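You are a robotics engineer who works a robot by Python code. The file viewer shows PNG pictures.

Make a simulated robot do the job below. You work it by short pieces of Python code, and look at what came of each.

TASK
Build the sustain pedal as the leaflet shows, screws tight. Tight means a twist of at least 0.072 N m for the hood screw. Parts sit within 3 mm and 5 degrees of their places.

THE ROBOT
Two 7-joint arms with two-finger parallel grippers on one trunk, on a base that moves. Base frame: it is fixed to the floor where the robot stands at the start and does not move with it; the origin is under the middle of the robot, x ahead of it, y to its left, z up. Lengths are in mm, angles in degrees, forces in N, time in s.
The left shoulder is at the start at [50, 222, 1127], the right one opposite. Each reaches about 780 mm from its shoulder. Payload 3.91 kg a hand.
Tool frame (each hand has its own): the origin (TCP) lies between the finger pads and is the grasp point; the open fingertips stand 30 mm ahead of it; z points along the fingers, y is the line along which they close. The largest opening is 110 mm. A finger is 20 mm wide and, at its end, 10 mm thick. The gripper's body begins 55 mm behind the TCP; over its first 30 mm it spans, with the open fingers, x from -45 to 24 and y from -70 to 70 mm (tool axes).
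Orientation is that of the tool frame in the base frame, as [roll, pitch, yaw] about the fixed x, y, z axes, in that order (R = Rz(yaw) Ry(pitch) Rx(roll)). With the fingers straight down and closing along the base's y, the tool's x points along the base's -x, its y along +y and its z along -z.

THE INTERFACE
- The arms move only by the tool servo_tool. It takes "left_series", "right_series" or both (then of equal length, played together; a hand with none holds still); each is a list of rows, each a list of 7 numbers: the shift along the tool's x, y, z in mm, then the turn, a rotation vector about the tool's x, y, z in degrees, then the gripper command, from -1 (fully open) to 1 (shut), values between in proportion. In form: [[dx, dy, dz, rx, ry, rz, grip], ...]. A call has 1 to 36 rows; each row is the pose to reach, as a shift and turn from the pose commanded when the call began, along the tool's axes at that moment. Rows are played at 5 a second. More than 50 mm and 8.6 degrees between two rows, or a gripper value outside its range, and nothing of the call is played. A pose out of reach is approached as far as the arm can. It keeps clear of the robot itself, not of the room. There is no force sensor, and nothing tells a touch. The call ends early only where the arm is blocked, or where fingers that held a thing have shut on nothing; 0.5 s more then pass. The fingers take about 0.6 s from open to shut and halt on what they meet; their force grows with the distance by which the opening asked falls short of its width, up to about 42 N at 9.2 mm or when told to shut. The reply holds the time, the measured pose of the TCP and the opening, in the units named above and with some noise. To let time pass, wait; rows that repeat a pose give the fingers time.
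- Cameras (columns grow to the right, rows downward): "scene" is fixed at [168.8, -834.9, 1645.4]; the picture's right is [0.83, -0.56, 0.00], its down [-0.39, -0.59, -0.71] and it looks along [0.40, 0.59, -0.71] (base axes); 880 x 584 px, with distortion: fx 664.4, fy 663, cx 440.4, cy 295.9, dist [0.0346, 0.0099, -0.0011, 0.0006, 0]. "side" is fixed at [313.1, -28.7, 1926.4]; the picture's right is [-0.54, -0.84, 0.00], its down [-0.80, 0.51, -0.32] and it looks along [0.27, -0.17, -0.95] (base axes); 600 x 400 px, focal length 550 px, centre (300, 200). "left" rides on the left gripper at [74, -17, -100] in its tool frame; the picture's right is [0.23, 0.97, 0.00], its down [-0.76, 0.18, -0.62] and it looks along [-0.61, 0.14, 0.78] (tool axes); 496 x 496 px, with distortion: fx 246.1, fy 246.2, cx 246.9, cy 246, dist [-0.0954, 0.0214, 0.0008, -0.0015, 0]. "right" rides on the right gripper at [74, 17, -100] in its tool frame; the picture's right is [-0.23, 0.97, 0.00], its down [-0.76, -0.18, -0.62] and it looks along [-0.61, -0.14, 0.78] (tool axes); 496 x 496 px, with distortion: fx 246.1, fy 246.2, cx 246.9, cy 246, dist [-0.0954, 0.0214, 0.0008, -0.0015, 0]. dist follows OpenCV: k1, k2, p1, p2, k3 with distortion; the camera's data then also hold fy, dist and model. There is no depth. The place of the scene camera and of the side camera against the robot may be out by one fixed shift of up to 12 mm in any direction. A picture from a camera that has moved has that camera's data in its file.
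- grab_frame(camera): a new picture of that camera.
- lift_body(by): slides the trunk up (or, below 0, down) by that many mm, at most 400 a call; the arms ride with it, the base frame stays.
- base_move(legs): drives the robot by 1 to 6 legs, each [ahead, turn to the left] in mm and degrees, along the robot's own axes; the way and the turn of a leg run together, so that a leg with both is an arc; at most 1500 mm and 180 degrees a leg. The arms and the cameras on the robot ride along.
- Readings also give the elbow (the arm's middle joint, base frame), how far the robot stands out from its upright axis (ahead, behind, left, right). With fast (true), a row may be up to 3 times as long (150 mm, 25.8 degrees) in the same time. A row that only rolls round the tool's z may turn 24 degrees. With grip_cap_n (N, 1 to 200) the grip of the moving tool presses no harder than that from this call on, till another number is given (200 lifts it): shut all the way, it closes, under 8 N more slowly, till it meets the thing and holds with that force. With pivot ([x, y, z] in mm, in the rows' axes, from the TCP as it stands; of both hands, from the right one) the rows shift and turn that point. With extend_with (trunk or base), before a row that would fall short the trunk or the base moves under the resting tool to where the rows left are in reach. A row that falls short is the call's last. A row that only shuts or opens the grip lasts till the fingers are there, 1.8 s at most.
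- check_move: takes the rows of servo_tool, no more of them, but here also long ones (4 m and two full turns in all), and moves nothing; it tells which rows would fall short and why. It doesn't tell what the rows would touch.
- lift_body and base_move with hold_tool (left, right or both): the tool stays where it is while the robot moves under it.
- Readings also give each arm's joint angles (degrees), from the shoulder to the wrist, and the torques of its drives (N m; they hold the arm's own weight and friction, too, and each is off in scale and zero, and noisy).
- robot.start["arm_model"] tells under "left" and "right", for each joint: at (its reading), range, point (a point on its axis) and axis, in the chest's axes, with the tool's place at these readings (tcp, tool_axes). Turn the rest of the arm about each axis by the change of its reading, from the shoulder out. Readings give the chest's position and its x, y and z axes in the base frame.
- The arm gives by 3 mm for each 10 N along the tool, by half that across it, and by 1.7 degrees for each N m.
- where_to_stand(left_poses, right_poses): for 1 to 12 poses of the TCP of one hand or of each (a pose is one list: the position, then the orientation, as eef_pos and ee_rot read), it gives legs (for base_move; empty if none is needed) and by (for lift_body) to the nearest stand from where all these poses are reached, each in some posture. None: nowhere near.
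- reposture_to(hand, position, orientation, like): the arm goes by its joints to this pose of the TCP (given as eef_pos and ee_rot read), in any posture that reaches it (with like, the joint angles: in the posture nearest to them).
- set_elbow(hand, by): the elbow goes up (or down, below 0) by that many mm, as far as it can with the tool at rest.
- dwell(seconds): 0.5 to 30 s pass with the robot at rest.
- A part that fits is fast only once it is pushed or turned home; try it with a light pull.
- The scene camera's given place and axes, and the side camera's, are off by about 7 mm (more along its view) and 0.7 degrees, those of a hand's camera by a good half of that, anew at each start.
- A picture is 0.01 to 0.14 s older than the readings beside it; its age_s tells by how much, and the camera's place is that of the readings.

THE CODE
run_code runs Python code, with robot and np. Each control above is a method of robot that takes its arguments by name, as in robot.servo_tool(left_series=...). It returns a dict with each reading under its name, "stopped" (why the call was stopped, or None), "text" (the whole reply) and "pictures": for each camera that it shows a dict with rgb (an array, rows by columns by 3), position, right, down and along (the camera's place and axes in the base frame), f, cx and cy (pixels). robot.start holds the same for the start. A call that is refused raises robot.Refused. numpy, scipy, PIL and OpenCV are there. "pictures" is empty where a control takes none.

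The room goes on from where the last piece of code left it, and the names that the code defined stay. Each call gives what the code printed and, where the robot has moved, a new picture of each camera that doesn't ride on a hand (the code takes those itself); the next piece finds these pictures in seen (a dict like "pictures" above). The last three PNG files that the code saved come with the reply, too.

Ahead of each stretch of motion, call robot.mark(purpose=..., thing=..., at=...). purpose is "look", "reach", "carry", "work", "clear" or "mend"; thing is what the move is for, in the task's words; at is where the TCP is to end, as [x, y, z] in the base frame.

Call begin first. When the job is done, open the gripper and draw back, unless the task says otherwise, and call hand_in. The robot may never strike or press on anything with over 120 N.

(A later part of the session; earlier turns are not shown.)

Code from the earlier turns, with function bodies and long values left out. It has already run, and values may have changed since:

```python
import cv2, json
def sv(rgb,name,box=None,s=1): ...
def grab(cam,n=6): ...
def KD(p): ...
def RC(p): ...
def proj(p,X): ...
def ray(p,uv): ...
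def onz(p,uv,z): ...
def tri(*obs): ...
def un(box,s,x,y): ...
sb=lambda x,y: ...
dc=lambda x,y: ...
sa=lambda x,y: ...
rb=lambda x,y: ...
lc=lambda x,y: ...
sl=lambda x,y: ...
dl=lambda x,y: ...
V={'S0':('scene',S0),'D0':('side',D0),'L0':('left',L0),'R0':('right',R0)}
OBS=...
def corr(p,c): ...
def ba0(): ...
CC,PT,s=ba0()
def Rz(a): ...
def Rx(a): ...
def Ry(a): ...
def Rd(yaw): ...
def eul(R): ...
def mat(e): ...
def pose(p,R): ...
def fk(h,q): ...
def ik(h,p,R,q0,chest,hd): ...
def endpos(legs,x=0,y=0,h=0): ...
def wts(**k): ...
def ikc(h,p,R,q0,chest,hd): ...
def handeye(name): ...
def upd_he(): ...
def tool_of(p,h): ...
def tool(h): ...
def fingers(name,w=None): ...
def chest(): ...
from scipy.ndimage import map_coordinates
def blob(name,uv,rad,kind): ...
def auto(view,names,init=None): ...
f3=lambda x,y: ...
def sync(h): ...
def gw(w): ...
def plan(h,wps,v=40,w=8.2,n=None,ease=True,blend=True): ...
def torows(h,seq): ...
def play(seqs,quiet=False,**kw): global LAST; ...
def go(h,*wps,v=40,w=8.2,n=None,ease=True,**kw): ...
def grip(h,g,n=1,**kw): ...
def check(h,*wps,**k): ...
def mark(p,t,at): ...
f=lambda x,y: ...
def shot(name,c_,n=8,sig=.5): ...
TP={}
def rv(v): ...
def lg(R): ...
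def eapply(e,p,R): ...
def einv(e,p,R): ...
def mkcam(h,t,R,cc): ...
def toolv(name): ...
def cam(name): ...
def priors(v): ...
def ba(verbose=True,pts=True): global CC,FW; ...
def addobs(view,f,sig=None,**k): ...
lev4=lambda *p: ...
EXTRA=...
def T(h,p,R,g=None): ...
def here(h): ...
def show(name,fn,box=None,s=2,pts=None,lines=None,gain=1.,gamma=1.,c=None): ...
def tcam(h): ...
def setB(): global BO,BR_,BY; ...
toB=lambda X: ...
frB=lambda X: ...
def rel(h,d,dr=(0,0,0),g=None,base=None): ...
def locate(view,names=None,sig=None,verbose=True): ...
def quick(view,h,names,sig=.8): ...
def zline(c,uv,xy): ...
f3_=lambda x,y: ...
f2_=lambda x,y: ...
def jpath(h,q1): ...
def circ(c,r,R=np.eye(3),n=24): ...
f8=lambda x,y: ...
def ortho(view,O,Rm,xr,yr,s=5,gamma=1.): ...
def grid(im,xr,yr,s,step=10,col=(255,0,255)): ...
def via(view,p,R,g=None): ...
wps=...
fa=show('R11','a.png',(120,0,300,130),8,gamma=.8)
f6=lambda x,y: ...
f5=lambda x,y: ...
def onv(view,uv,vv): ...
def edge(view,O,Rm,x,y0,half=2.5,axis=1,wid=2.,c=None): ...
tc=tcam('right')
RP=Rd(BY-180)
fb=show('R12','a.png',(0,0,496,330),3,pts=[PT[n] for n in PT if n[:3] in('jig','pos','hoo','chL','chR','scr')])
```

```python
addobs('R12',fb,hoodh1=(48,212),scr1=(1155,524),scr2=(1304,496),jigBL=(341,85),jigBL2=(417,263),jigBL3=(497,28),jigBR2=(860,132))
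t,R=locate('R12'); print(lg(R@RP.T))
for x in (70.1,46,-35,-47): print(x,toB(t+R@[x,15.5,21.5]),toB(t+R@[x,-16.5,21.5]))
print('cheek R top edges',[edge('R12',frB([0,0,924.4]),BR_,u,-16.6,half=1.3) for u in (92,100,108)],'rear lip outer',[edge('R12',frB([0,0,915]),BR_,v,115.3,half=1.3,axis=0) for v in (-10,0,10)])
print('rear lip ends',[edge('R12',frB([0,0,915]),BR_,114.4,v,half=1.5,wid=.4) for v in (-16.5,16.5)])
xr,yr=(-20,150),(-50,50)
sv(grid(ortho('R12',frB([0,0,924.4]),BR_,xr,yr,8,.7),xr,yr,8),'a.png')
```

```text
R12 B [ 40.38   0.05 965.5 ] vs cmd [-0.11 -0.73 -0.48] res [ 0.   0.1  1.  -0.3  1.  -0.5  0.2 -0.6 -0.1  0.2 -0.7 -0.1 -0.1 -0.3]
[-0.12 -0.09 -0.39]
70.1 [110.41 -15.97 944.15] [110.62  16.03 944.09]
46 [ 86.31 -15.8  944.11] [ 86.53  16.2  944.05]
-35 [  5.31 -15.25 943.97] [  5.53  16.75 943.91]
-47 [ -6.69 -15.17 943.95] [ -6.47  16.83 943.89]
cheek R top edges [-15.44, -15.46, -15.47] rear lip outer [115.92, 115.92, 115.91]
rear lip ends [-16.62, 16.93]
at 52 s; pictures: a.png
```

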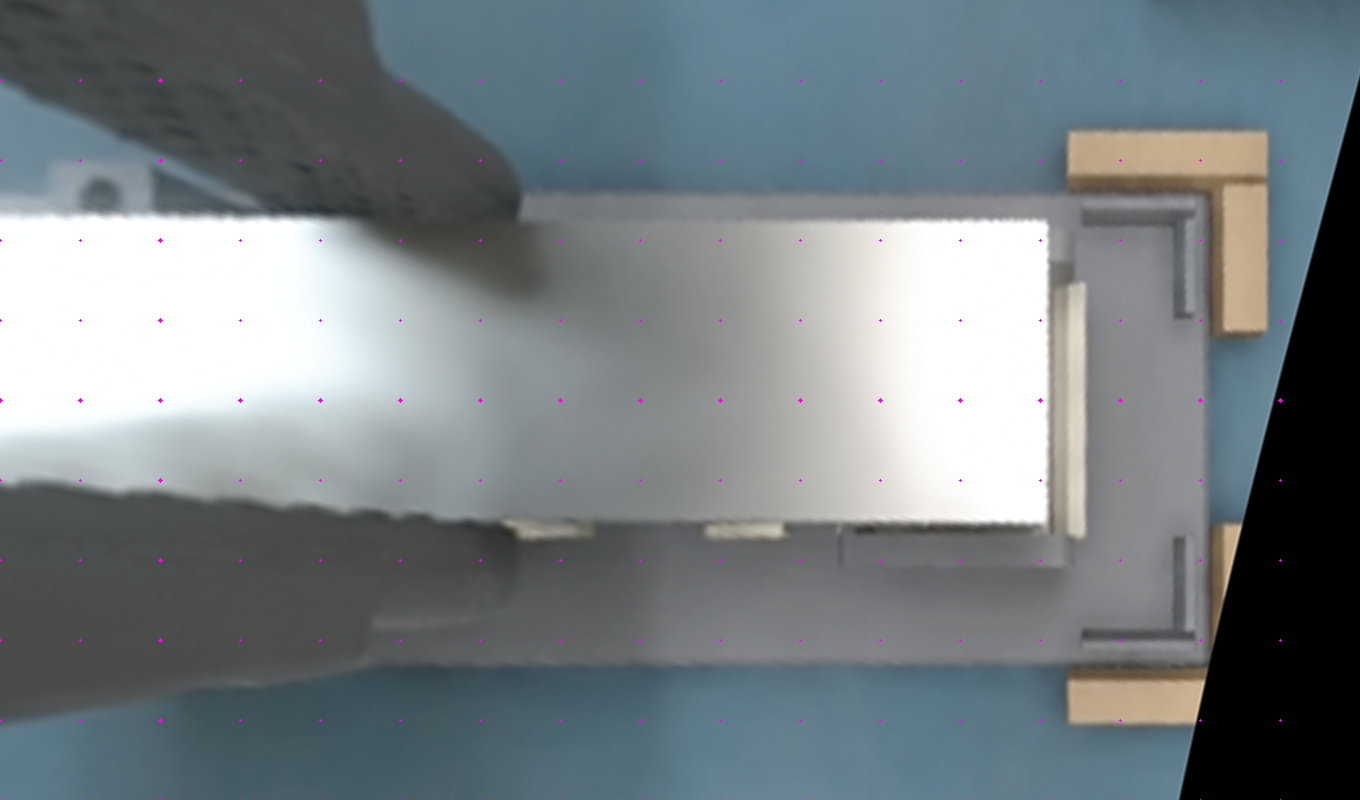

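```python
def track(view,ref,names,win=7,search=9):
    """find landmarks in view by matching the ref view's patch, warped through the landmark's level plane"""
    c,c0=cam(view),cam(ref); g=V[view][1]['rgb'].astype(np.float32); g0=V[ref][1]['rgb'].astype(np.float32); s=4
    for n in names:
        X=onz(c0,OBS[n][ref],PT[n][2]) if ref in OBS[n] else PT[n]; u=proj(c,X)[0]
        if not(win<u[0]<495-win and win<u[1]<495-win): continue
        Q=X+np.array([[-5,-5,0],[5,-5,0],[5,5,0],[-5,5,0]]); H=cv2.getPerspectiveTransform(proj(c,Q).astype(np.float32),proj(c0,Q).astype(np.float32))
        a=np.arange(-win*s,win*s+1)/s; A,B=np.meshgrid(a+u[0],a+u[1]); m=cv2.perspectiveTransform(np.dstack([A,B]).astype(np.float32),H)
        tp=cv2.remap(g0,m[...,0],m[...,1],cv2.INTER_CUBIC,borderMode=cv2.BORDER_REPLICATE)
        a=np.arange(-(win+search)*s,(win+search)*s+1)/s; A,B=np.meshgrid(a+u[0],a+u[1]); im=cv2.remap(g,A.astype(np.float32),B.astype(np.float32),cv2.INTER_CUBIC,borderMode=cv2.BORDER_REPLICATE)
        r=cv2.matchTemplate(im,tp,cv2.TM_CCOEFF_NORMED); j,i=np.unravel_index(r.argmax(),r.shape)
        if r.max()<.85 or min(i,j)==0 or max(i,j)==r.shape[0]-1: print('  lost',n,r.max()); OBS[n].pop(view,None); continue
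        pf=lambda a,b,c_:.5*(a-c_)/(a-2*b+c_)
        OBS[n][view]=u+(np.array([i+pf(*r[j,i-1:i+2]),j+pf(*r[j-1:j+2,i])])/s-search)
def follow(view,h,ref,names=None,sig=.8):
    shot(view,h,sig=sig); (a,A),(b,B)=priors(view); TP[view]=((a+b)/2,A)
    names=names or [n for n in OBS if ref in OBS[n]]
    track(view,ref,names); locate(view,verbose=False); track(view,ref,names,search=3); return locate(view)
e=via('R12',frB([41.3,-.4,957]),rv([0,0,.08])@RP)
go('right',(e[0]+[0,0,6.5],e[1]),e,v=2.2)
t,R=follow('R13','right','R12'); print(lg(R@RP.T))
for x in (70.1,46,-47): print(x,toB(t+R@[x,15.5,21.5]),toB(t+R@[x,-16.5,21.5]))
fb=show('R13','a.png',(80,0,380,300),3.5)
```

```text
right t 53.2 pos [ 509.87 -299.8   957.59] err [-0.73 -0.69  0.08] rot err [-0.05  0.17 -0.01] w 31.2 
   q [104.6, 31.3, -105.1, 97.6, -78.2, 81.0, 79.6] tau [10.95, 0.38, 4.98, -1.2, -0.02, -0.08, 0.02]
R13 B [ 42.    -0.35 958.54] vs cmd [ 0.59 -0.67  1.06] res [ 0.5  0.2  0.5 -0.   0.4 -0.7  0.   0.3 -0.4  0.  -0.3  0.1]
[0.2  0.32 0.2 ]
70.1 [112.03 -15.53 936.59] [111.91  16.47 936.69]
46 [ 87.93 -15.61 936.73] [ 87.81  16.39 936.83]
-47 [ -5.07 -15.95 937.26] [ -5.18  16.05 937.36]
at 53 s; pictures: scene, side, a.png
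```

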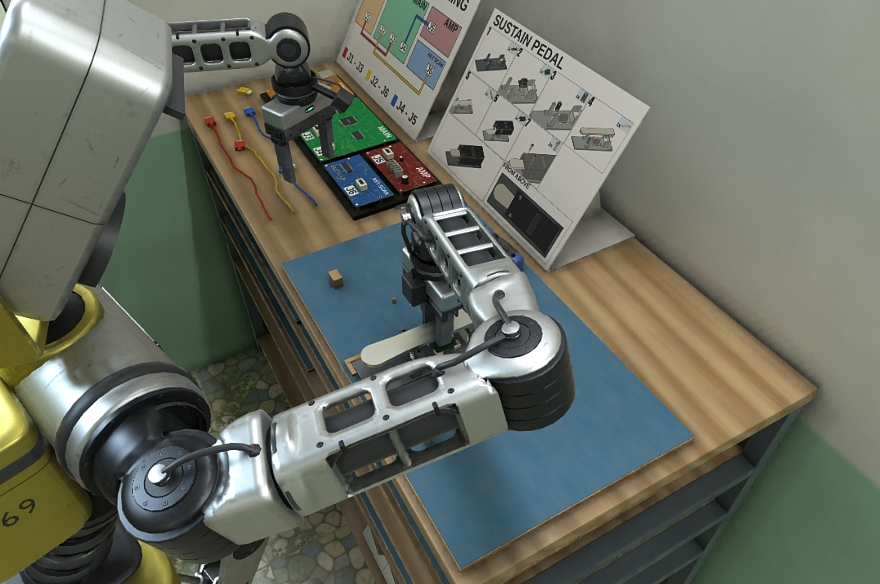

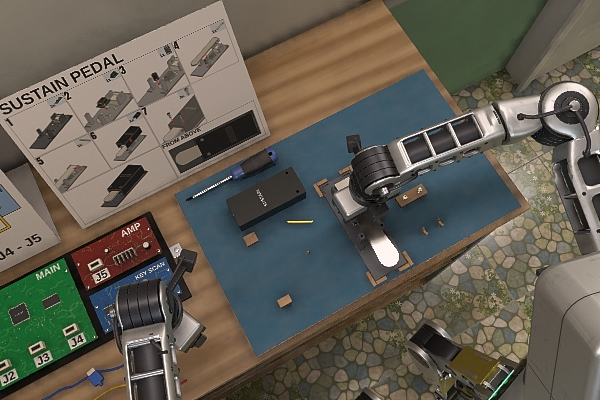

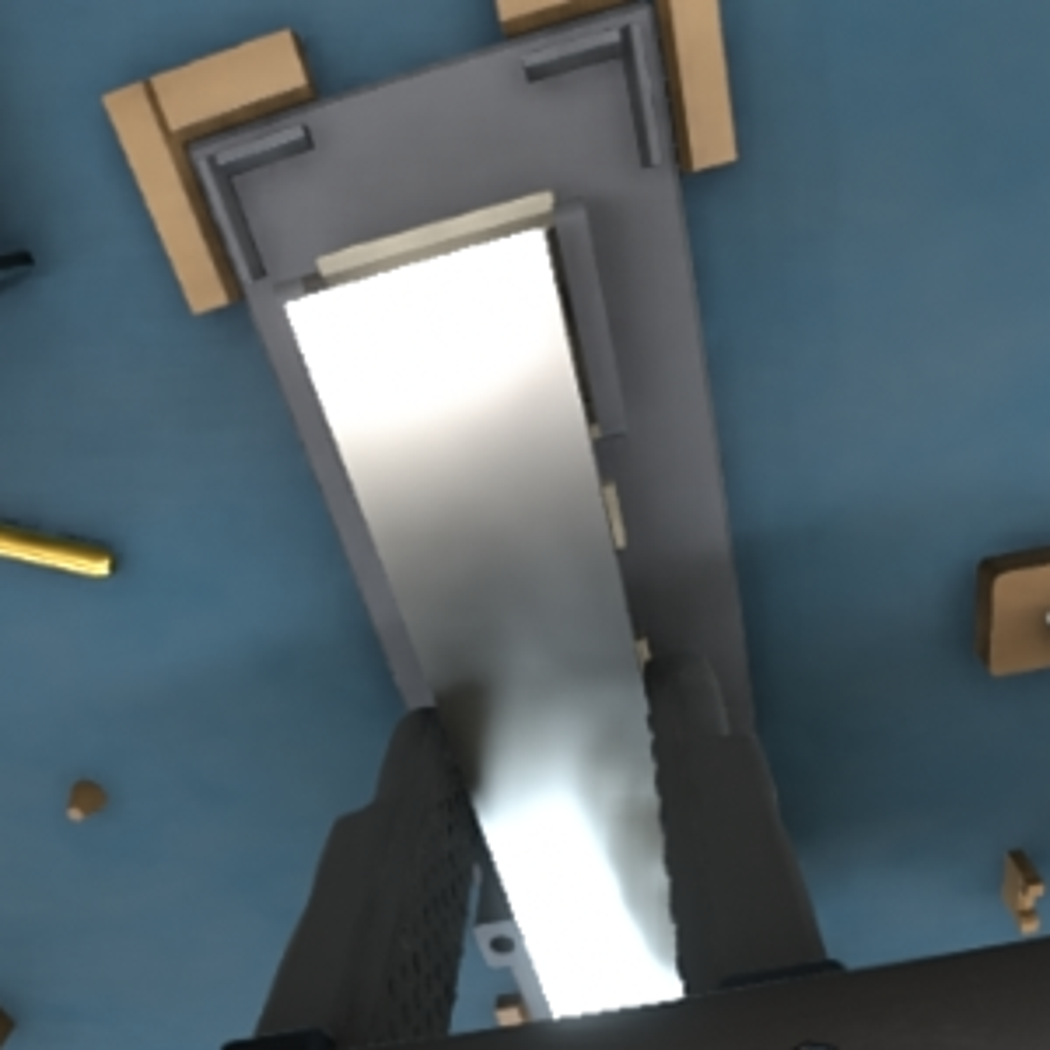

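```python
go('right',rel('right',[-.5,-.2,-3],[-.1,-.15,0]),rel('right',[-.5,-.2,-12],[-.1,-.15,0]),v=3)
t,R=follow('R14','right','R13',sig=2); print(lg(R@RP.T))
for x in (70.1,46,-47): print(x,toB(t+R@[x,15.5,21.5]),toB(t+R@[x,-16.5,21.5]))
for x in (65,45,25): a,b=[edge('R14',[0,0,21.5],np.eye(3),x,y,c=tc) for y in (16,-16)]; print(x,a,b,(a+b)/2,a-b)
print(edge('R14',[0,0,21.5],np.eye(3),-8,70,axis=0,c=tc))
fb=show('R14','a.png',(80,0,380,300),3.5)
```

```text
right t 54.8 pos [ 508.88 -300.68  945.33] err [-1.2  -1.4  -0.18] rot err [ 0.03  0.28 -0.14] w 31.2 
   q [103.3, 31.4, -105.8, 98.0, -79.5, 79.7, 79.9] tau [11.71, -0.27, 5.04, -1.17, 0.09, 0.06, -0.03]
  lost scr1 0.84727985
R14 B [ 41.64  -1.47 945.51] vs cmd [ 0.73 -1.58  0.03] res [ 0.6 -0.2  0.6 -0.3  0.1 -0.6 -0.   0.5 -0.4  0.1]
[0.16 0.3  0.14]
70.1 [111.66 -16.74 923.6 ] [111.59  15.26 923.68]
46 [ 87.57 -16.8  923.73] [ 87.49  15.2  923.8 ]
-47 [ -5.43 -17.03 924.23] [ -5.51  14.96 924.3 ]
65 15.57 -16.81 -0.6199999999999992 32.379999999999995
45 15.55 -16.71 -0.5800000000000001 32.260000000000005
25 15.75 -16.52 -0.3849999999999998 32.269999999999996
70.37
at 55 s; pictures: scene, side, a.png
```

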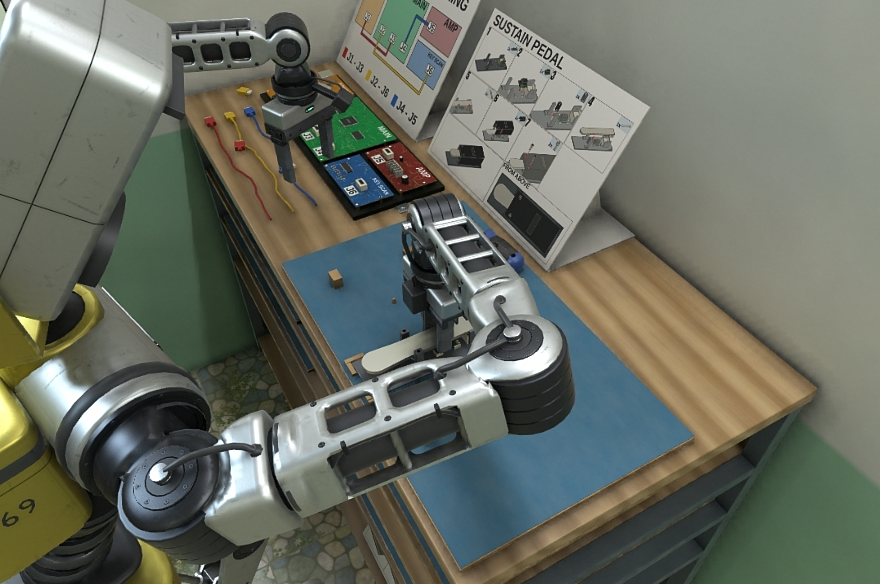

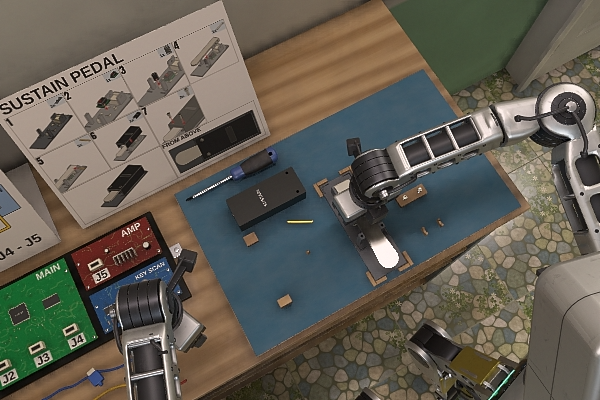

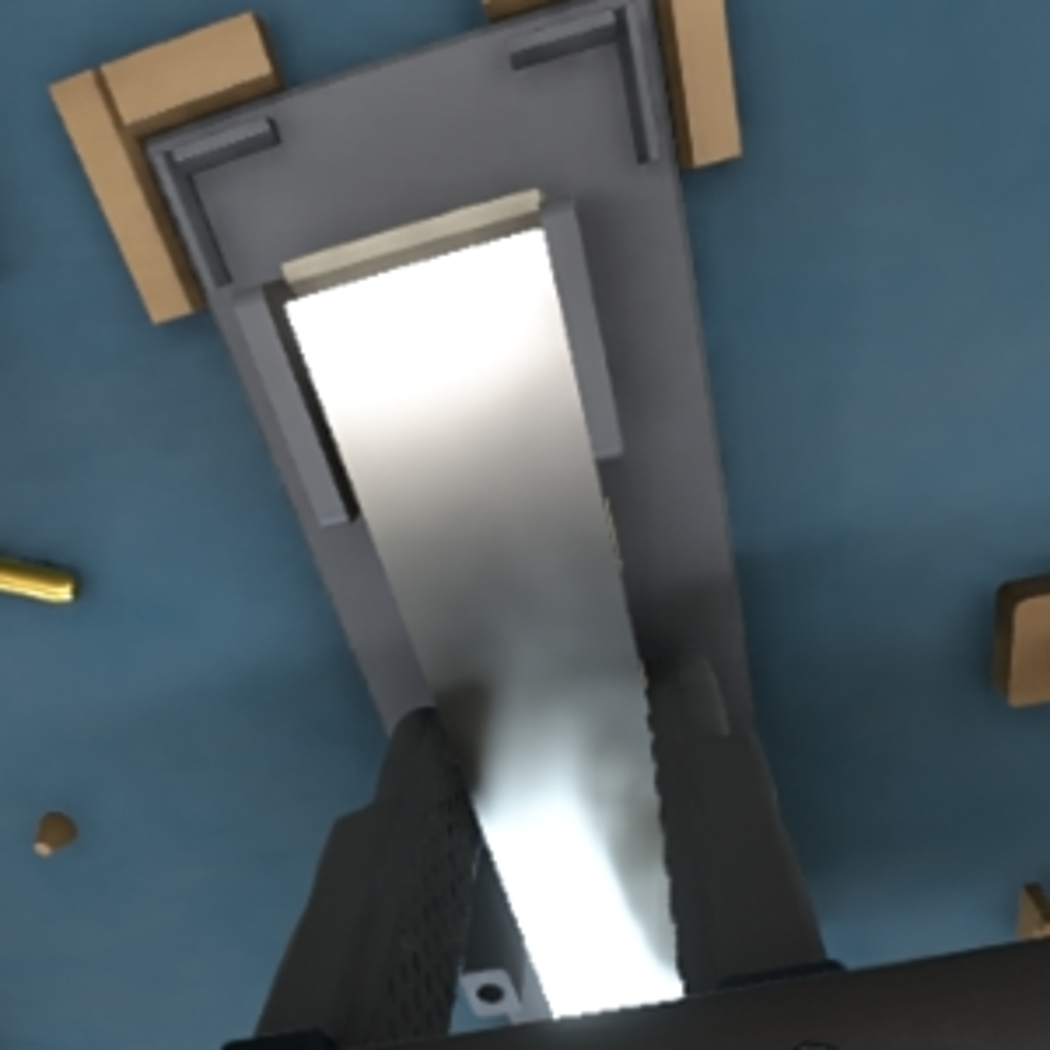

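```python
go('right',rel('right',[-.1,.7,-1.6],[0,-.1,-.05]),v=3)
t,R=follow('R15','right','R14',sig=2); print(lg(R@RP.T))
for x in (70.1,46,-47): print(x,toB(t+R@[x,15.5,21.5]),toB(t+R@[x,-16.5,21.5]))
for x in (65,45,25): a,b=[edge('R15',[0,0,21.5],np.eye(3),x,y,c=tc) for y in (16,-16)]; print(x,a,b,(a+b)/2,a-b)
# pin on the mat, from the views so far
PO=np.array([567.,-197,892.7]); PR_=Rz(57.6); xr,yr=(-35,35),(-8,8)
sv(np.vstack([grid(ortho(v,PO,PR_,xr,yr,16),xr,yr,16,5) for v in ('L2','L3','R11','R12','L8')]),'a.png')
```

```text
right t 55.4 pos [ 508.71 -299.92  943.95] err [-1.32 -1.35  0.04] rot err [-0.16 -0.1  -0.09] w 31.2 
   q [103.4, 31.2, -106.0, 98.3, -79.9, 79.7, 80.4] tau [11.04, -0.99, 4.76, -0.58, 0.19, -0.06, 0.0]
R15 B [ 40.97  -1.15 945.21] vs cmd [ 0.17 -1.96  1.33] res [ 0.8 -0.2  1.  -0.3  0.2 -0.3 -0.1  0.6 -0.5  0.1]
[-0.06 -0.13  0.1 ]
70.1 [111.15 -16.54 923.88] [111.09  15.46 923.86]
46 [ 87.05 -16.58 923.83] [ 86.99  15.42 923.8 ]
-47 [ -5.95 -16.75 923.61] [ -6.01  15.25 923.59]
65 15.53 -16.81 -0.6399999999999997 32.339999999999996
45 15.51 -16.8 -0.6450000000000005 32.31
25 15.75 -16.53 -0.39000000000000057 32.28
at 55 s; pictures: scene, side, a.png
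```

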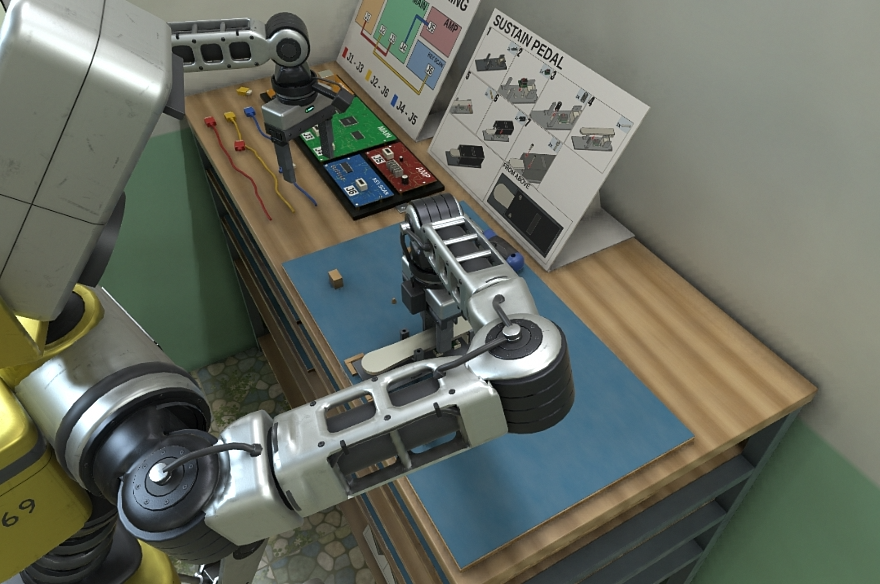

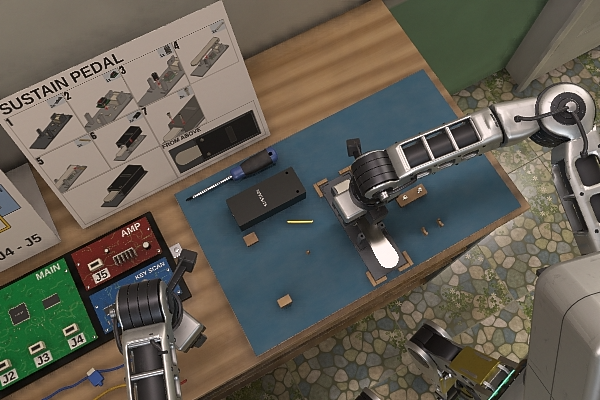

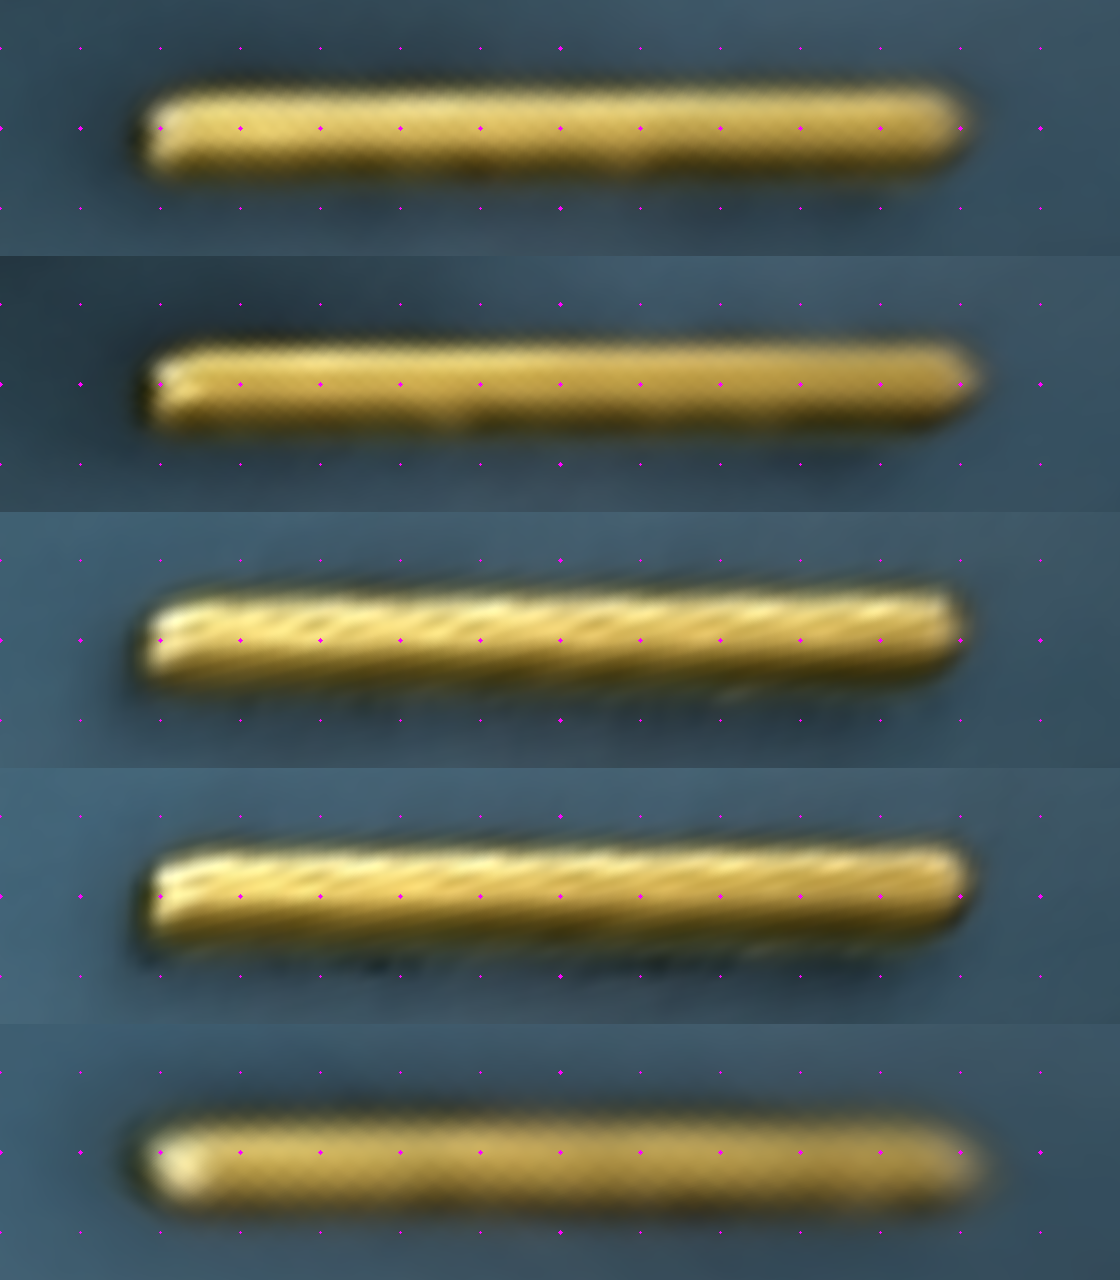

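```python
PR_=Rz(57.8); gp=PO+PR_@[-23.5,-.4,0]; gp[2]=921.; RG=Rd(57.8-180)
mark('clear','lever',frB([41,0,975]))
go('right',rel('right',[0,-.3,1.0],g=gw(42)),n=2,quiet=True)
go('right',rel('right',[0,0,30]),v=22,quiet=True)
follow('R16','right','R12')
mark('reach','pin',gp)
go('right',T('right',frB([46,14,985]),rv([0,0,8])@RP),T('right',gp+[-3,-6,52],rv([0,0,-6])@RG,gw(26)),T('right',gp+[0,0,22],RG,gw(24)),v=30)
shot('R17','right',sig=.8)
fa=show('R16','a.png',(0,0,496,330),2.5)
fb=show('R17','b.png',(0,0,496,330),3,pts=[PT[n] for n in PT if n[:3] in('jig','pos','hoo','chL','chR','scr')])
```

```text
R16 B [ 41.47  -1.25 975.38] vs cmd [ 0.67 -1.79  0.5 ] res [ 0.   0.1  0.8 -0.1  0.7 -0.4  0.2 -0.5 -0.1  0.3 -0.6 -0.  -0.2 -0.3]
right t 59.4 pos [ 555.89 -220.1   942.55] err [ 1.11 -2.19 -0.55] rot err [ 0.12 -0.11  0.15] w 24.3 
   q [96.9, 14.4, -99.8, 73.2, -81.0, 84.0, 12.2] tau [12.18, -0.15, 4.65, -1.42, 0.13, 0.05, -0.05]
at 59 s; pictures: scene, side, a.png, b.png
```

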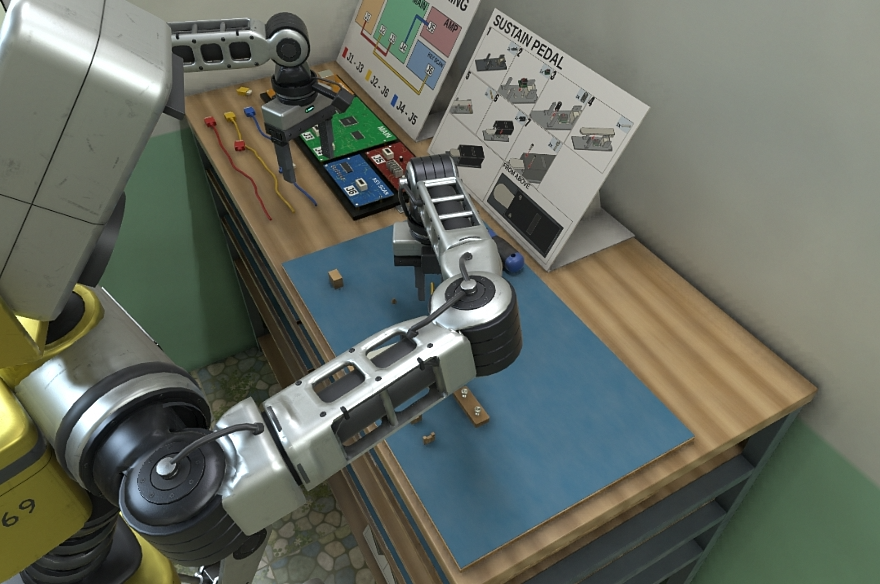

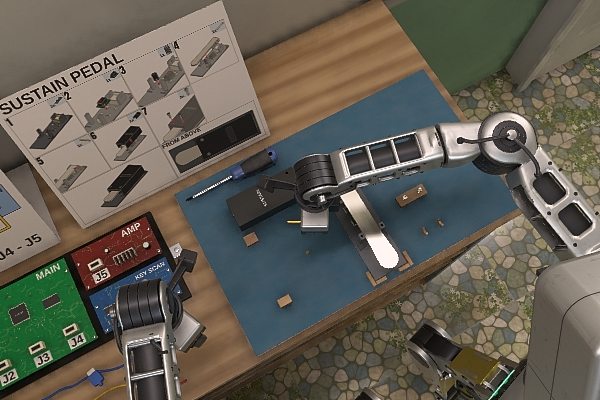

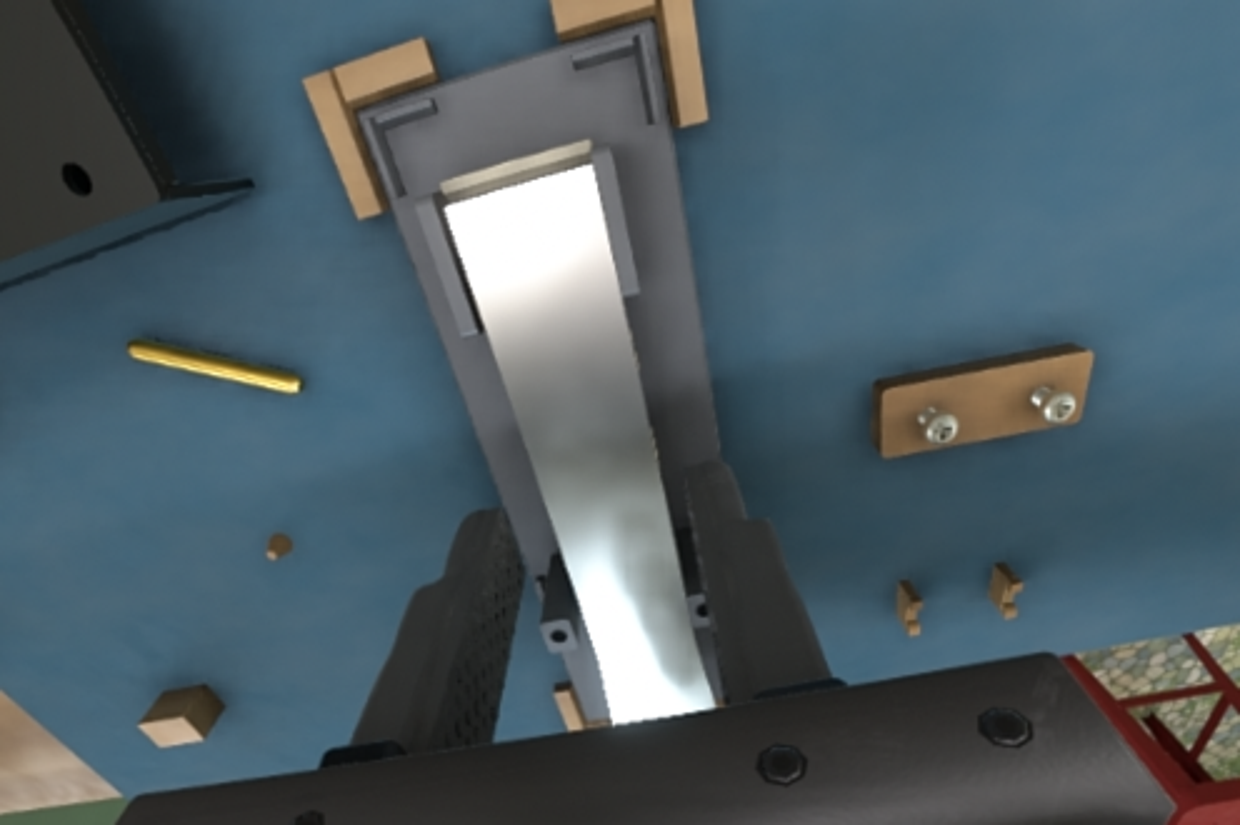

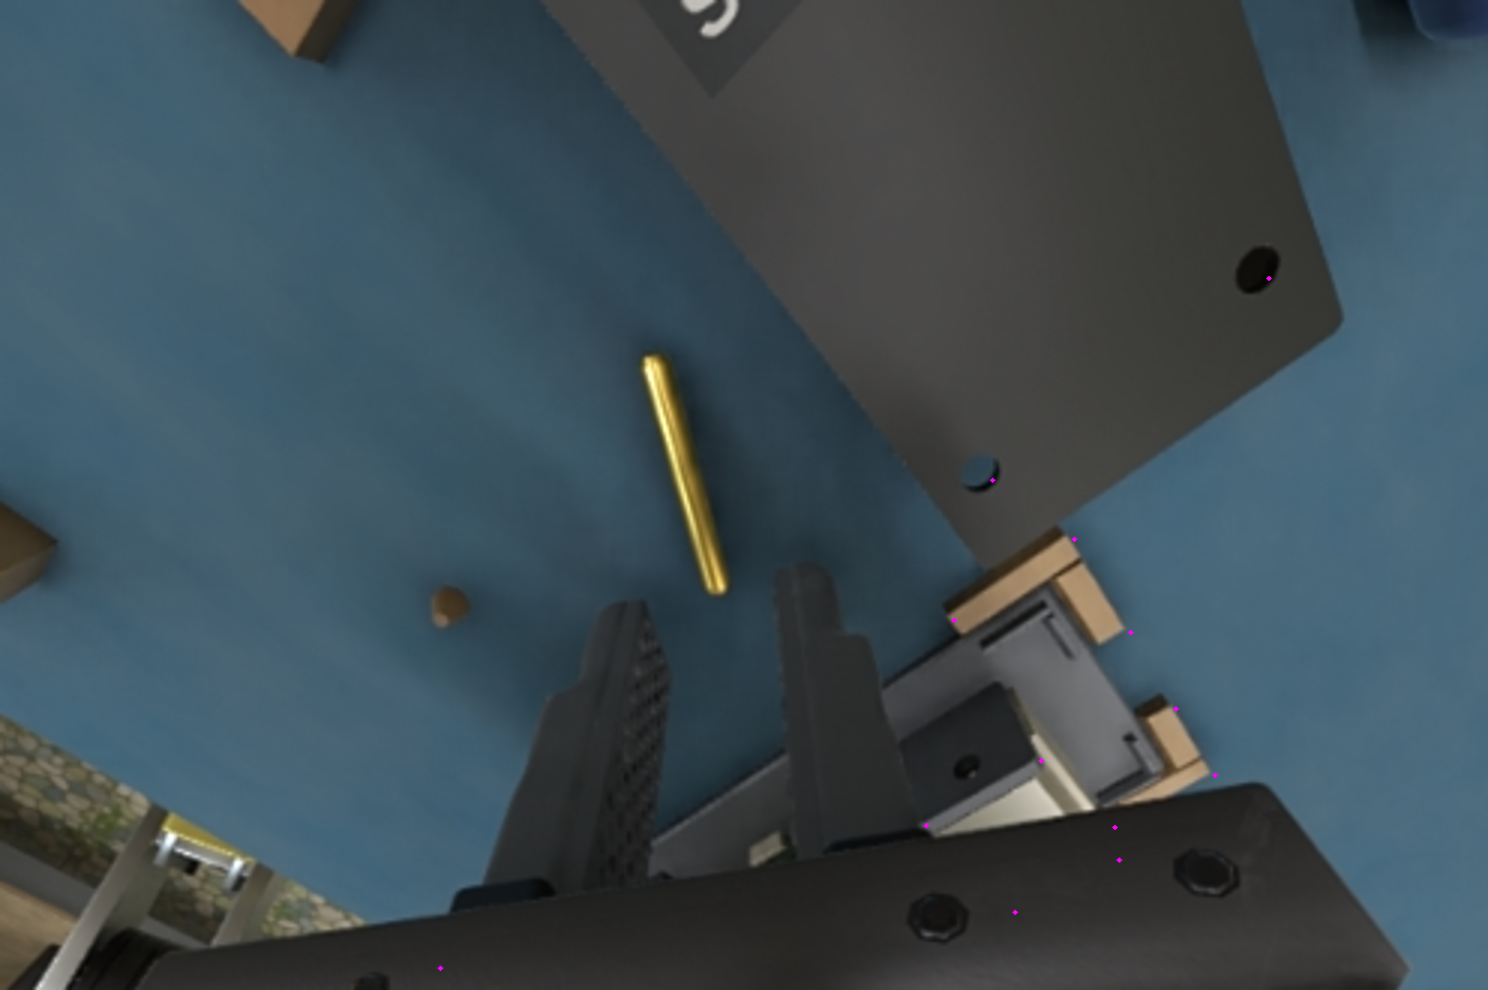

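```python
fa=show('R17','a.png',(295,140,425,290),9,gamma=.6)
fc=show('R17','b.png',(395,65,460,120),12,gamma=.6)
fd=show('R17','c.png',(190,105,270,210),11,gamma=.8)
```

```text
at 59 s; pictures: a.png, b.png, c.png
```

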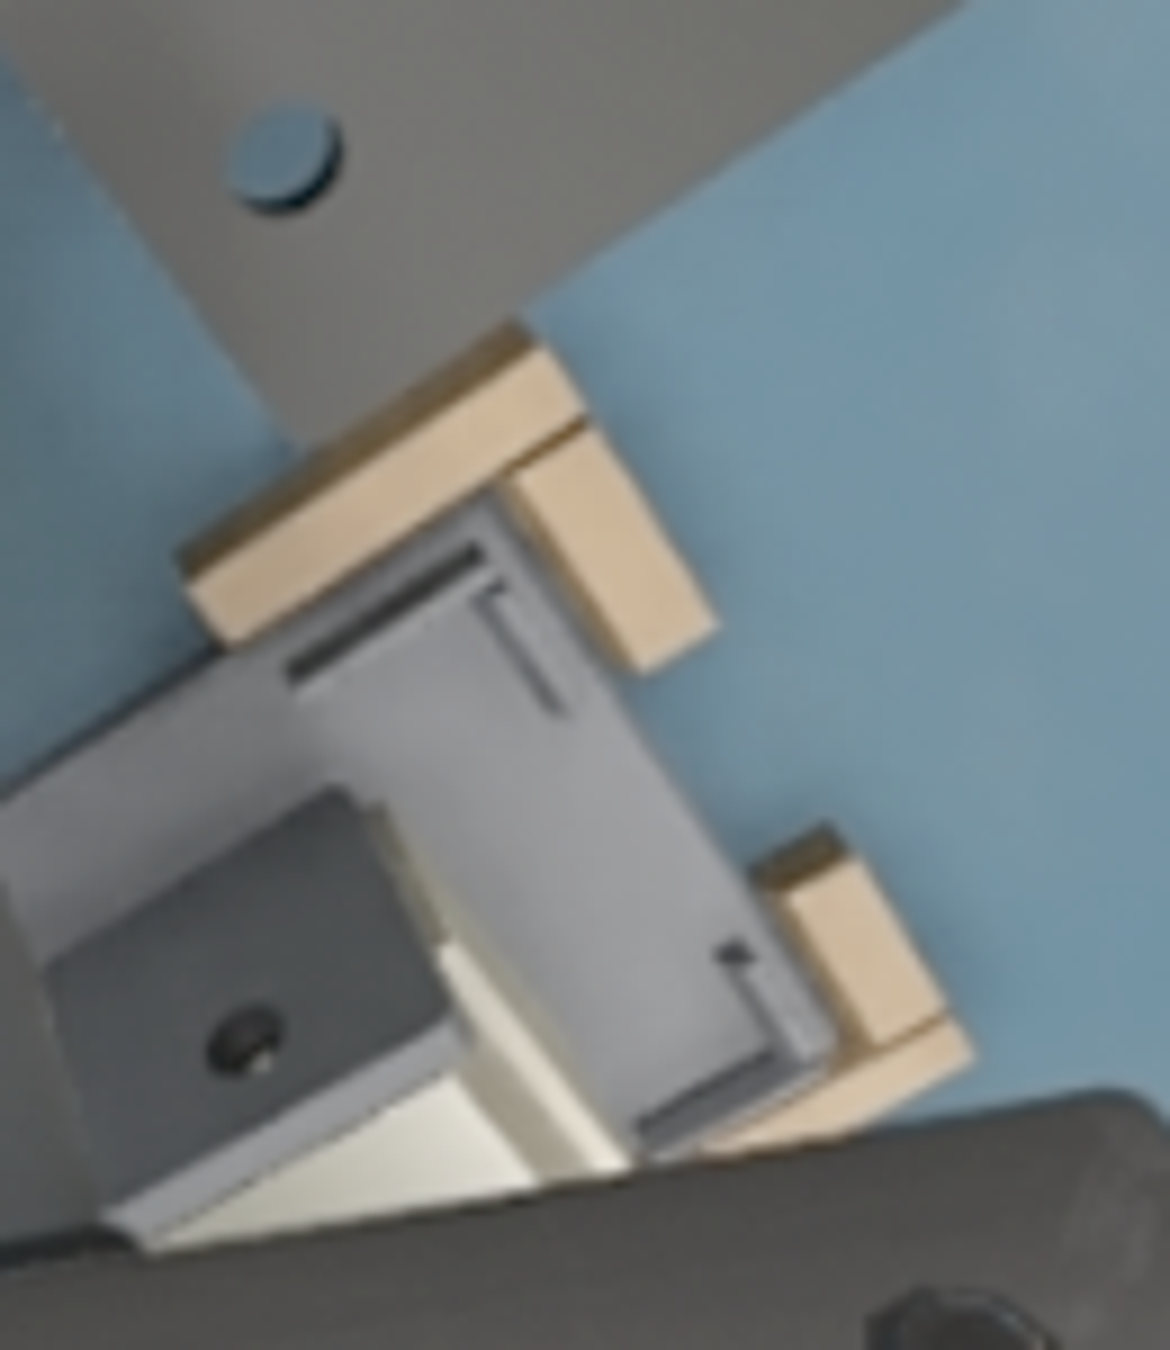

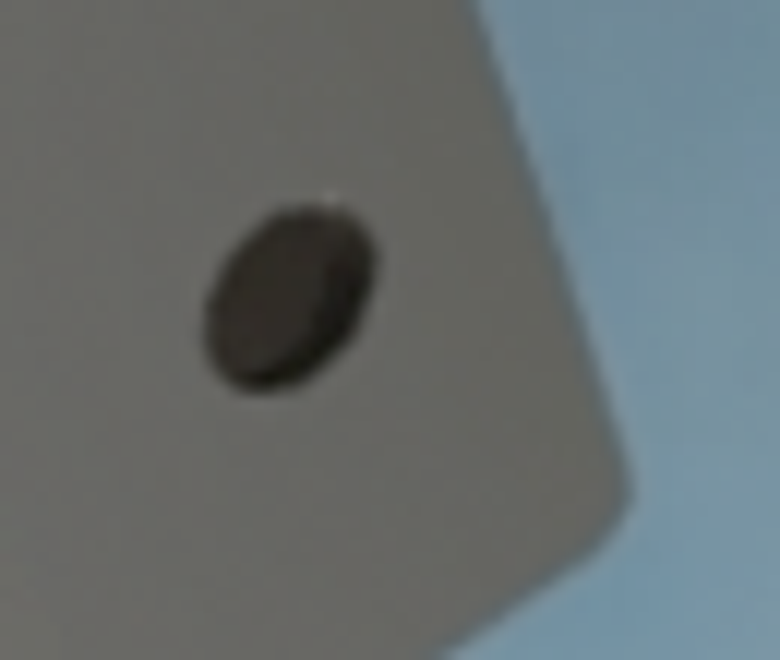

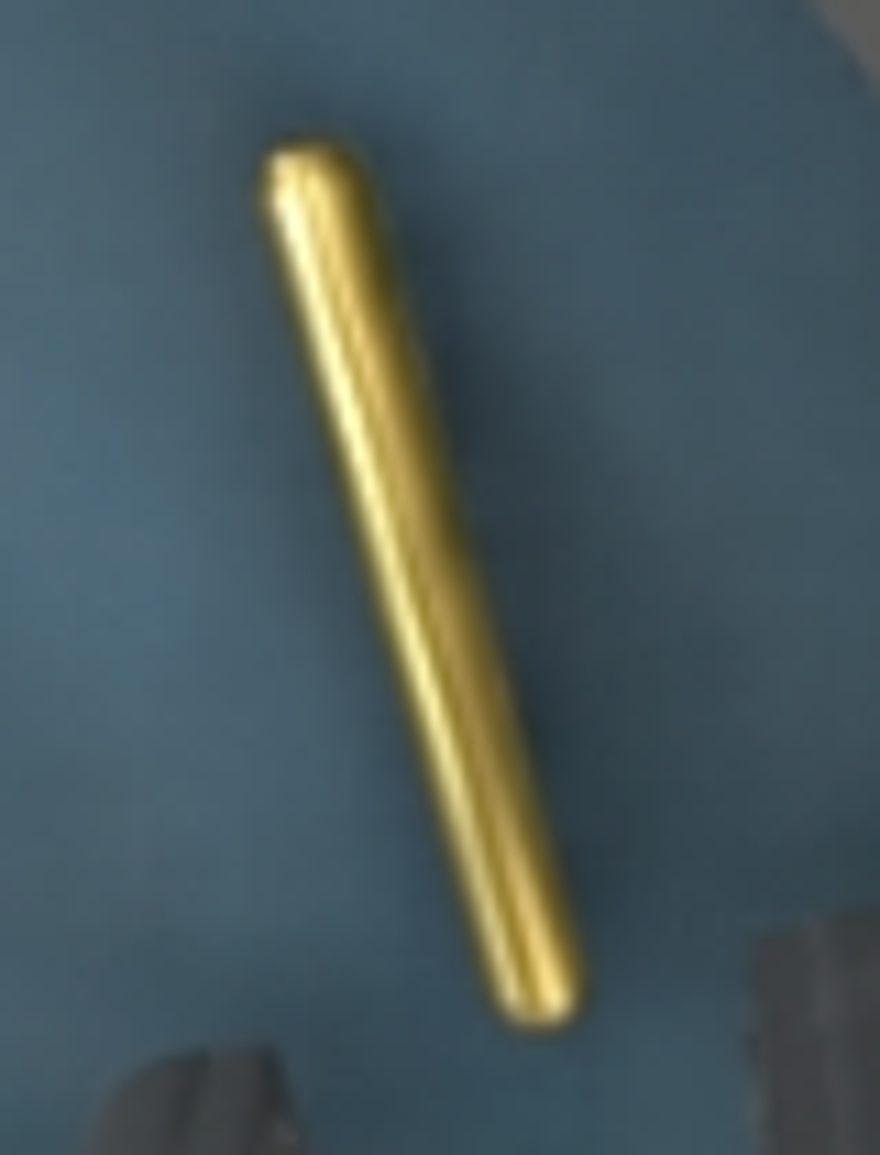

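```python
addobs('R17',fa,hoodh1=(286,158),jigBL=(542,344),jigBL2=(184,590),jigBL3=(720,627),jigBR3=(858,853),jigBR=(976,1055),holeLo=(247,1041),chLB=(459,1014))
addobs('R17',fc,hoodh2=(291,298))
f16=lambda x,y: un((0,0),2.5,x,y); addobs('R16',f16,postL=(559,636)); auto('R16',['postL'])
for v in ('R13','R14','R15','L7'):
    for n in OBS: OBS[n].pop(v,None)
ba(pts=False); setB(); print(BY,BO)
for n in ('holeLo','holeRi','chLB','chLF','chRF','chRB','jigBL','hoodh1','hoodh2','postL'): print(n,toB(PT[n]),end='; ')
print()
for v in ('R5','R6','R17'): print(v,onv(v,OBS['holeLo'][v],21.0), onv(v,OBS['holeRi'][v],-16.9) if v!='R17' else '')
c=cam('R17'); print('mat',[zline(c,fa(*u),PT[n])[2] for u,n in [((513,318),'jigBL'),((174,558),'jigBL2'),((828,818),'jigBR3')]])
print('hole dia',np.linalg.norm(onv('R17',fa(208,1058),21)-onv('R17',fa(285,1022),21)))
xr,yr=(-35,35),(-8,8); PO=np.array([567.,-197,893.3])
sv(np.vstack([grid(ortho(v,PO,PR_,xr,yr,16),xr,yr,16,5) for v in ('L3','R12','R16','R17')]),'a.png')
```

```text
R16 postL [-0.3 -0. ]; 
L0 [-0.2   0.74 -0.42  0.01 -0.02  0.  ] [ 0.08  0.21  0.62  0.01  0.01 -0.01]
  out L0 jigFL [-1.11  0.37]
L1 [-0.49 -0.11 -0.19 -0.01  0.03 -0.03] [ 0.14  0.83  0.59 -0.04 -0.03 -0.04] [-0.13 -0.67 -0.17  0.04  0.04  0.09]
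L2 [-1.72  1.47 -0.18  0.01 -0.02  0.02] [ 0.8   0.91  0.   -0.02  0.02  0.05] [-1.68 -0.25  0.23  0.03  0.03  0.07]
  out L2 jigBL3 [ 0.03 -1.11]
L3 [-1.12  1.25  1.5  -0.01 -0.01 -0.07] [-0.08  0.85 -0.68  0.01  0.01  0.09] [-0.34  0.39 -0.42 -0.03  0.05 -0.12]
  out L3 chLF [ 2.   -0.39]
L5 [ 0.74 -0.72 -0.82  0.04 -0.03  0.07] [ 1.37 -0.39 -1.75 -0.03  0.06 -0.03] [ 0.75  0.39  0.34 -0.2  -0.08 -0.08]
L6 [ 0.13  0.72  0.26  0.05 -0.    0.04] [ 0.06  0.73 -0.42 -0.04 -0.01 -0.05] [ 0.47  0.05 -2.33 -0.09  0.25 -0.01]
L8 [ 1.02  0.29  0.36  0.04 -0.01  0.02] [ 0.46  0.6  -0.31 -0.04  0.01 -0.01] [ 0.87  0.07  0.17 -0.   -0.05 -0.07]
R0 [ 0.47  0.02 -0.5   0.   -0.03 -0.01] [-0.02 -0.9   0.48  0.01  0.   -0.04]
R1 [-0.88 -0.42  0.07 -0.01  0.03  0.  ] [-0.66 -0.32  0.07 -0.01 -0.01  0.03] [-0.04 -0.03  0.02 -0.    0.01  0.  ]
R11 [ 0.03 -0.95  0.22 -0.07 -0.02 -0.  ] [-0.43  0.18  0.    0.1  -0.    0.07] [-0.47  0.52 -0.06 -0.    0.06 -0.15]
R12 [ 0.8  -1.47 -0.72 -0.1   0.   -0.06] [ 0.26  0.7  -0.68  0.07 -0.03 -0.08] [0.3  0.2  0.43 0.08 0.13 0.2 ]
R16 [-1.93 -0.71 -0.51 -0.12 -0.01 -0.05] [-1.11  1.29  0.35  0.04  0.02 -0.03] [-0.37  1.32 -0.55  0.15  0.02  0.18]
R17 [ 0.53 -0.96 -0.43 -0.   -0.09  0.05] [0.04 0.43 0.22 0.11 0.08 0.03] [-0.37  1.33 -0.06 -0.18 -0.01 -0.07]
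  out R17 chLB [-1.37 -0.11]
R5 [ 0.35 -1.12  0.99 -0.01 -0.09  0.18] [ 0.53 -0.8   1.51 -0.01  0.1  -0.03] [-0.72 -1.57  0.88  0.03 -0.04 -0.1 ]
R6 [ 0.73 -1.07  0.07 -0.03 -0.13  0.06] [-1.07 -0.21 -0.65  0.    0.09  0.01] [ 0.2  -1.02  0.52  0.04 -0.05 -0.15]
R7 [ 0.62 -0.31  0.61  0.01 -0.05  0.1 ] [ 0.61  0.67 -0.38 -0.01  0.08 -0.07] [ 0.05 -0.26 -1.11 -0.08 -0.15 -0.14]
R8 [-0.2  -0.59  0.25  0.   -0.07  0.07] [-0.79 -0.28 -0.11 -0.    0.08 -0.08] [ 0.53 -0.16 -0.54 -0.07 -0.05 -0.15]
R9 [-0.11 -0.47 -0.17  0.12  0.01  0.01] [-0.36 -0.1   0.87 -0.1  -0.02 -0.06] [ 1.2  -0.5  -0.13 -0.05  0.02  0.29]
left finger res [ 0.8   0.13  0.38  0.11 -0.19  0.16 -0.38  0.13]
right finger res [ 0.22 -0.5   0.06  0.25 -0.31  1.07 -0.09  0.28]
rms 0.610058001566961 [-0.53 -0.  ] {'left': array([ 0.1 , -0.15, -1.53,  0.03,  0.17,  0.26]), 'right': array([ 4.29,  0.75,  2.86,  0.08,  0.23, -0.  ])} {'l1': array([-0.14, -0.35, -0.93,  0.05,  0.02,  0.12]), 'r1': array([ 0.97,  0.86, -0.47,  0.  , -0.02,  0.  ]), 'r2': array([ 0.24,  0.1 , -0.11, -0.06, -0.03,  0.03])}
-3.762728834997503 [ 469.38 -295.94    0.  ]
holeLo [ 99.6   20.89 916.26]; holeRi [ 98.47 -15.45 918.37]; chLB [113.75  20.95 924.41]; chLF [ 84.93  20.98 924.41]; chRF [ 85.12 -21.02 924.41]; chRB [113.66 -20.68 924.41]; jigBL [143.83  44.29 896.15]; hoodh1 [135.66  83.69 931.28]; hoodh2 [179.46  83.51 931.28]; postL [  0.    21.89 933.29]; 
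R5 [ 99.87  21.   916.54] [ 99.74 -16.9  915.26]
R6 [ 99.16  21.   916.35] [ 99.62 -16.9  916.14]
R17 [ 99.68  21.   916.54] 
mat [np.float64(890.7182964523681), np.float64(891.4472749196661), np.float64(890.4647870780036)]
hole dia 6.52181457527676
at 59 s; pictures: a.png
```

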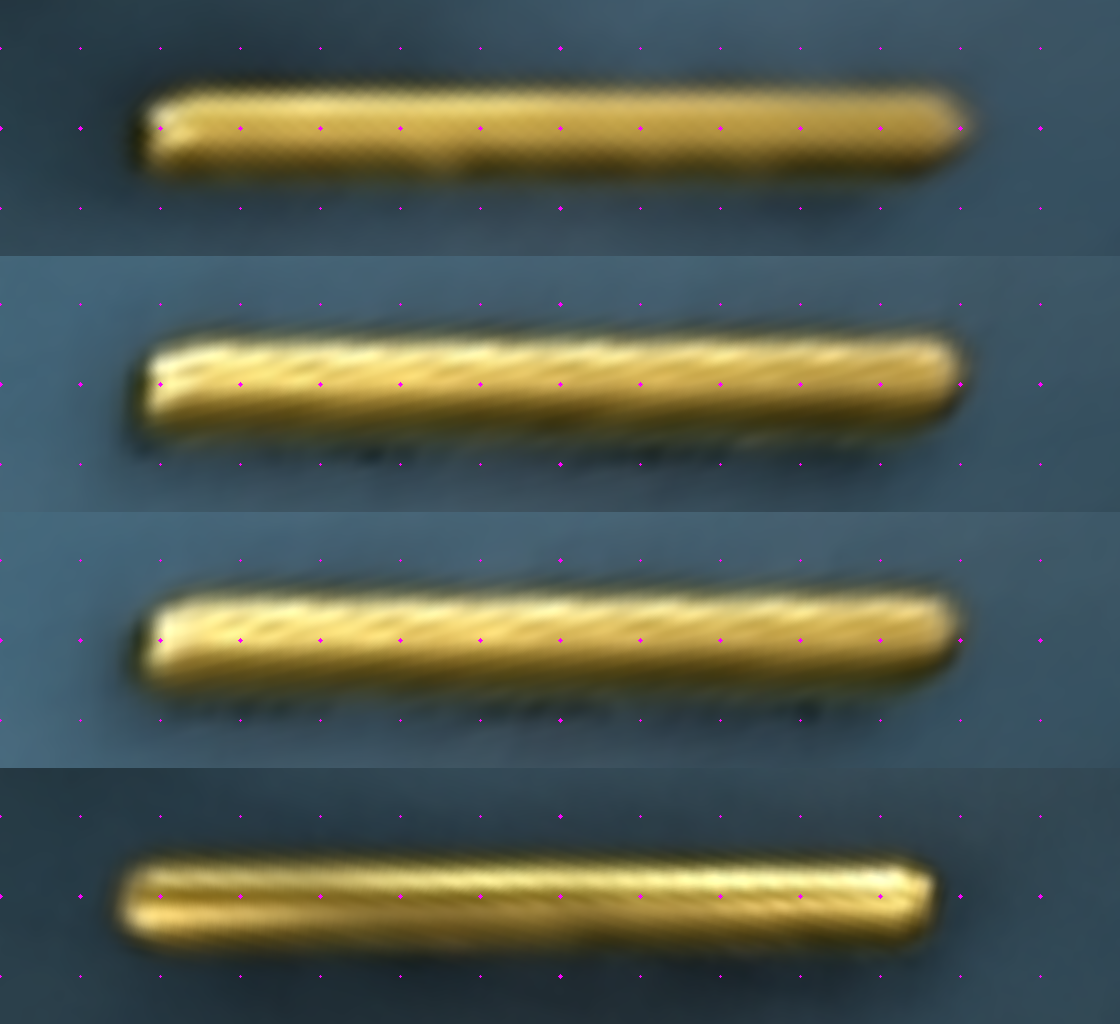

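```python
PR_=Rz(58.0); RG=Rd(58-180); gp=PO+PR_@[-24.5,-.6,0]; gp[2]=921.3
gp=gp-RG@[0,-.5,0]
go('right',via('R17',gp,RG,gw(16)),v=9)
t,R=follow('R18','right','R17',names=['hoodh1','hoodh2','jigBL2','jigBL3','jigBR3','holeLo']); print(t-gp,lg(R@RG.T))
fb=show('R18','b.png',(0,0,496,330),3,pts=[PT[n] for n in PT if n[:3] in('jig','pos','hoo','chL','chR','scr')])
```

```text
right t 60.4 pos [ 553.67 -218.7   921.66] err [-0.71 -1.57  0.25] rot err [-0.01 -0.4  -0.09] w 16.1 
   q [95.0, 14.0, -101.0, 73.6, -82.8, 82.1, 13.1] tau [11.01, 0.2, 3.99, -1.14, -0.03, -0.16, -0.06]
  lost holeLo 0.49986318
  lost holeLo 0.49846762
R18 B [ 78.64  83.53 922.31] vs cmd [-1.21 -0.78  1.07] res [ 0.2  0.2 -0.1 -0.2  0.  -0.2 -0.4  0.1 -0.3  0.6]
[-1.62  0.6   1.01] [-0.1  -0.33 -0.2 ]
at 60 s; pictures: scene, side, b.png
```

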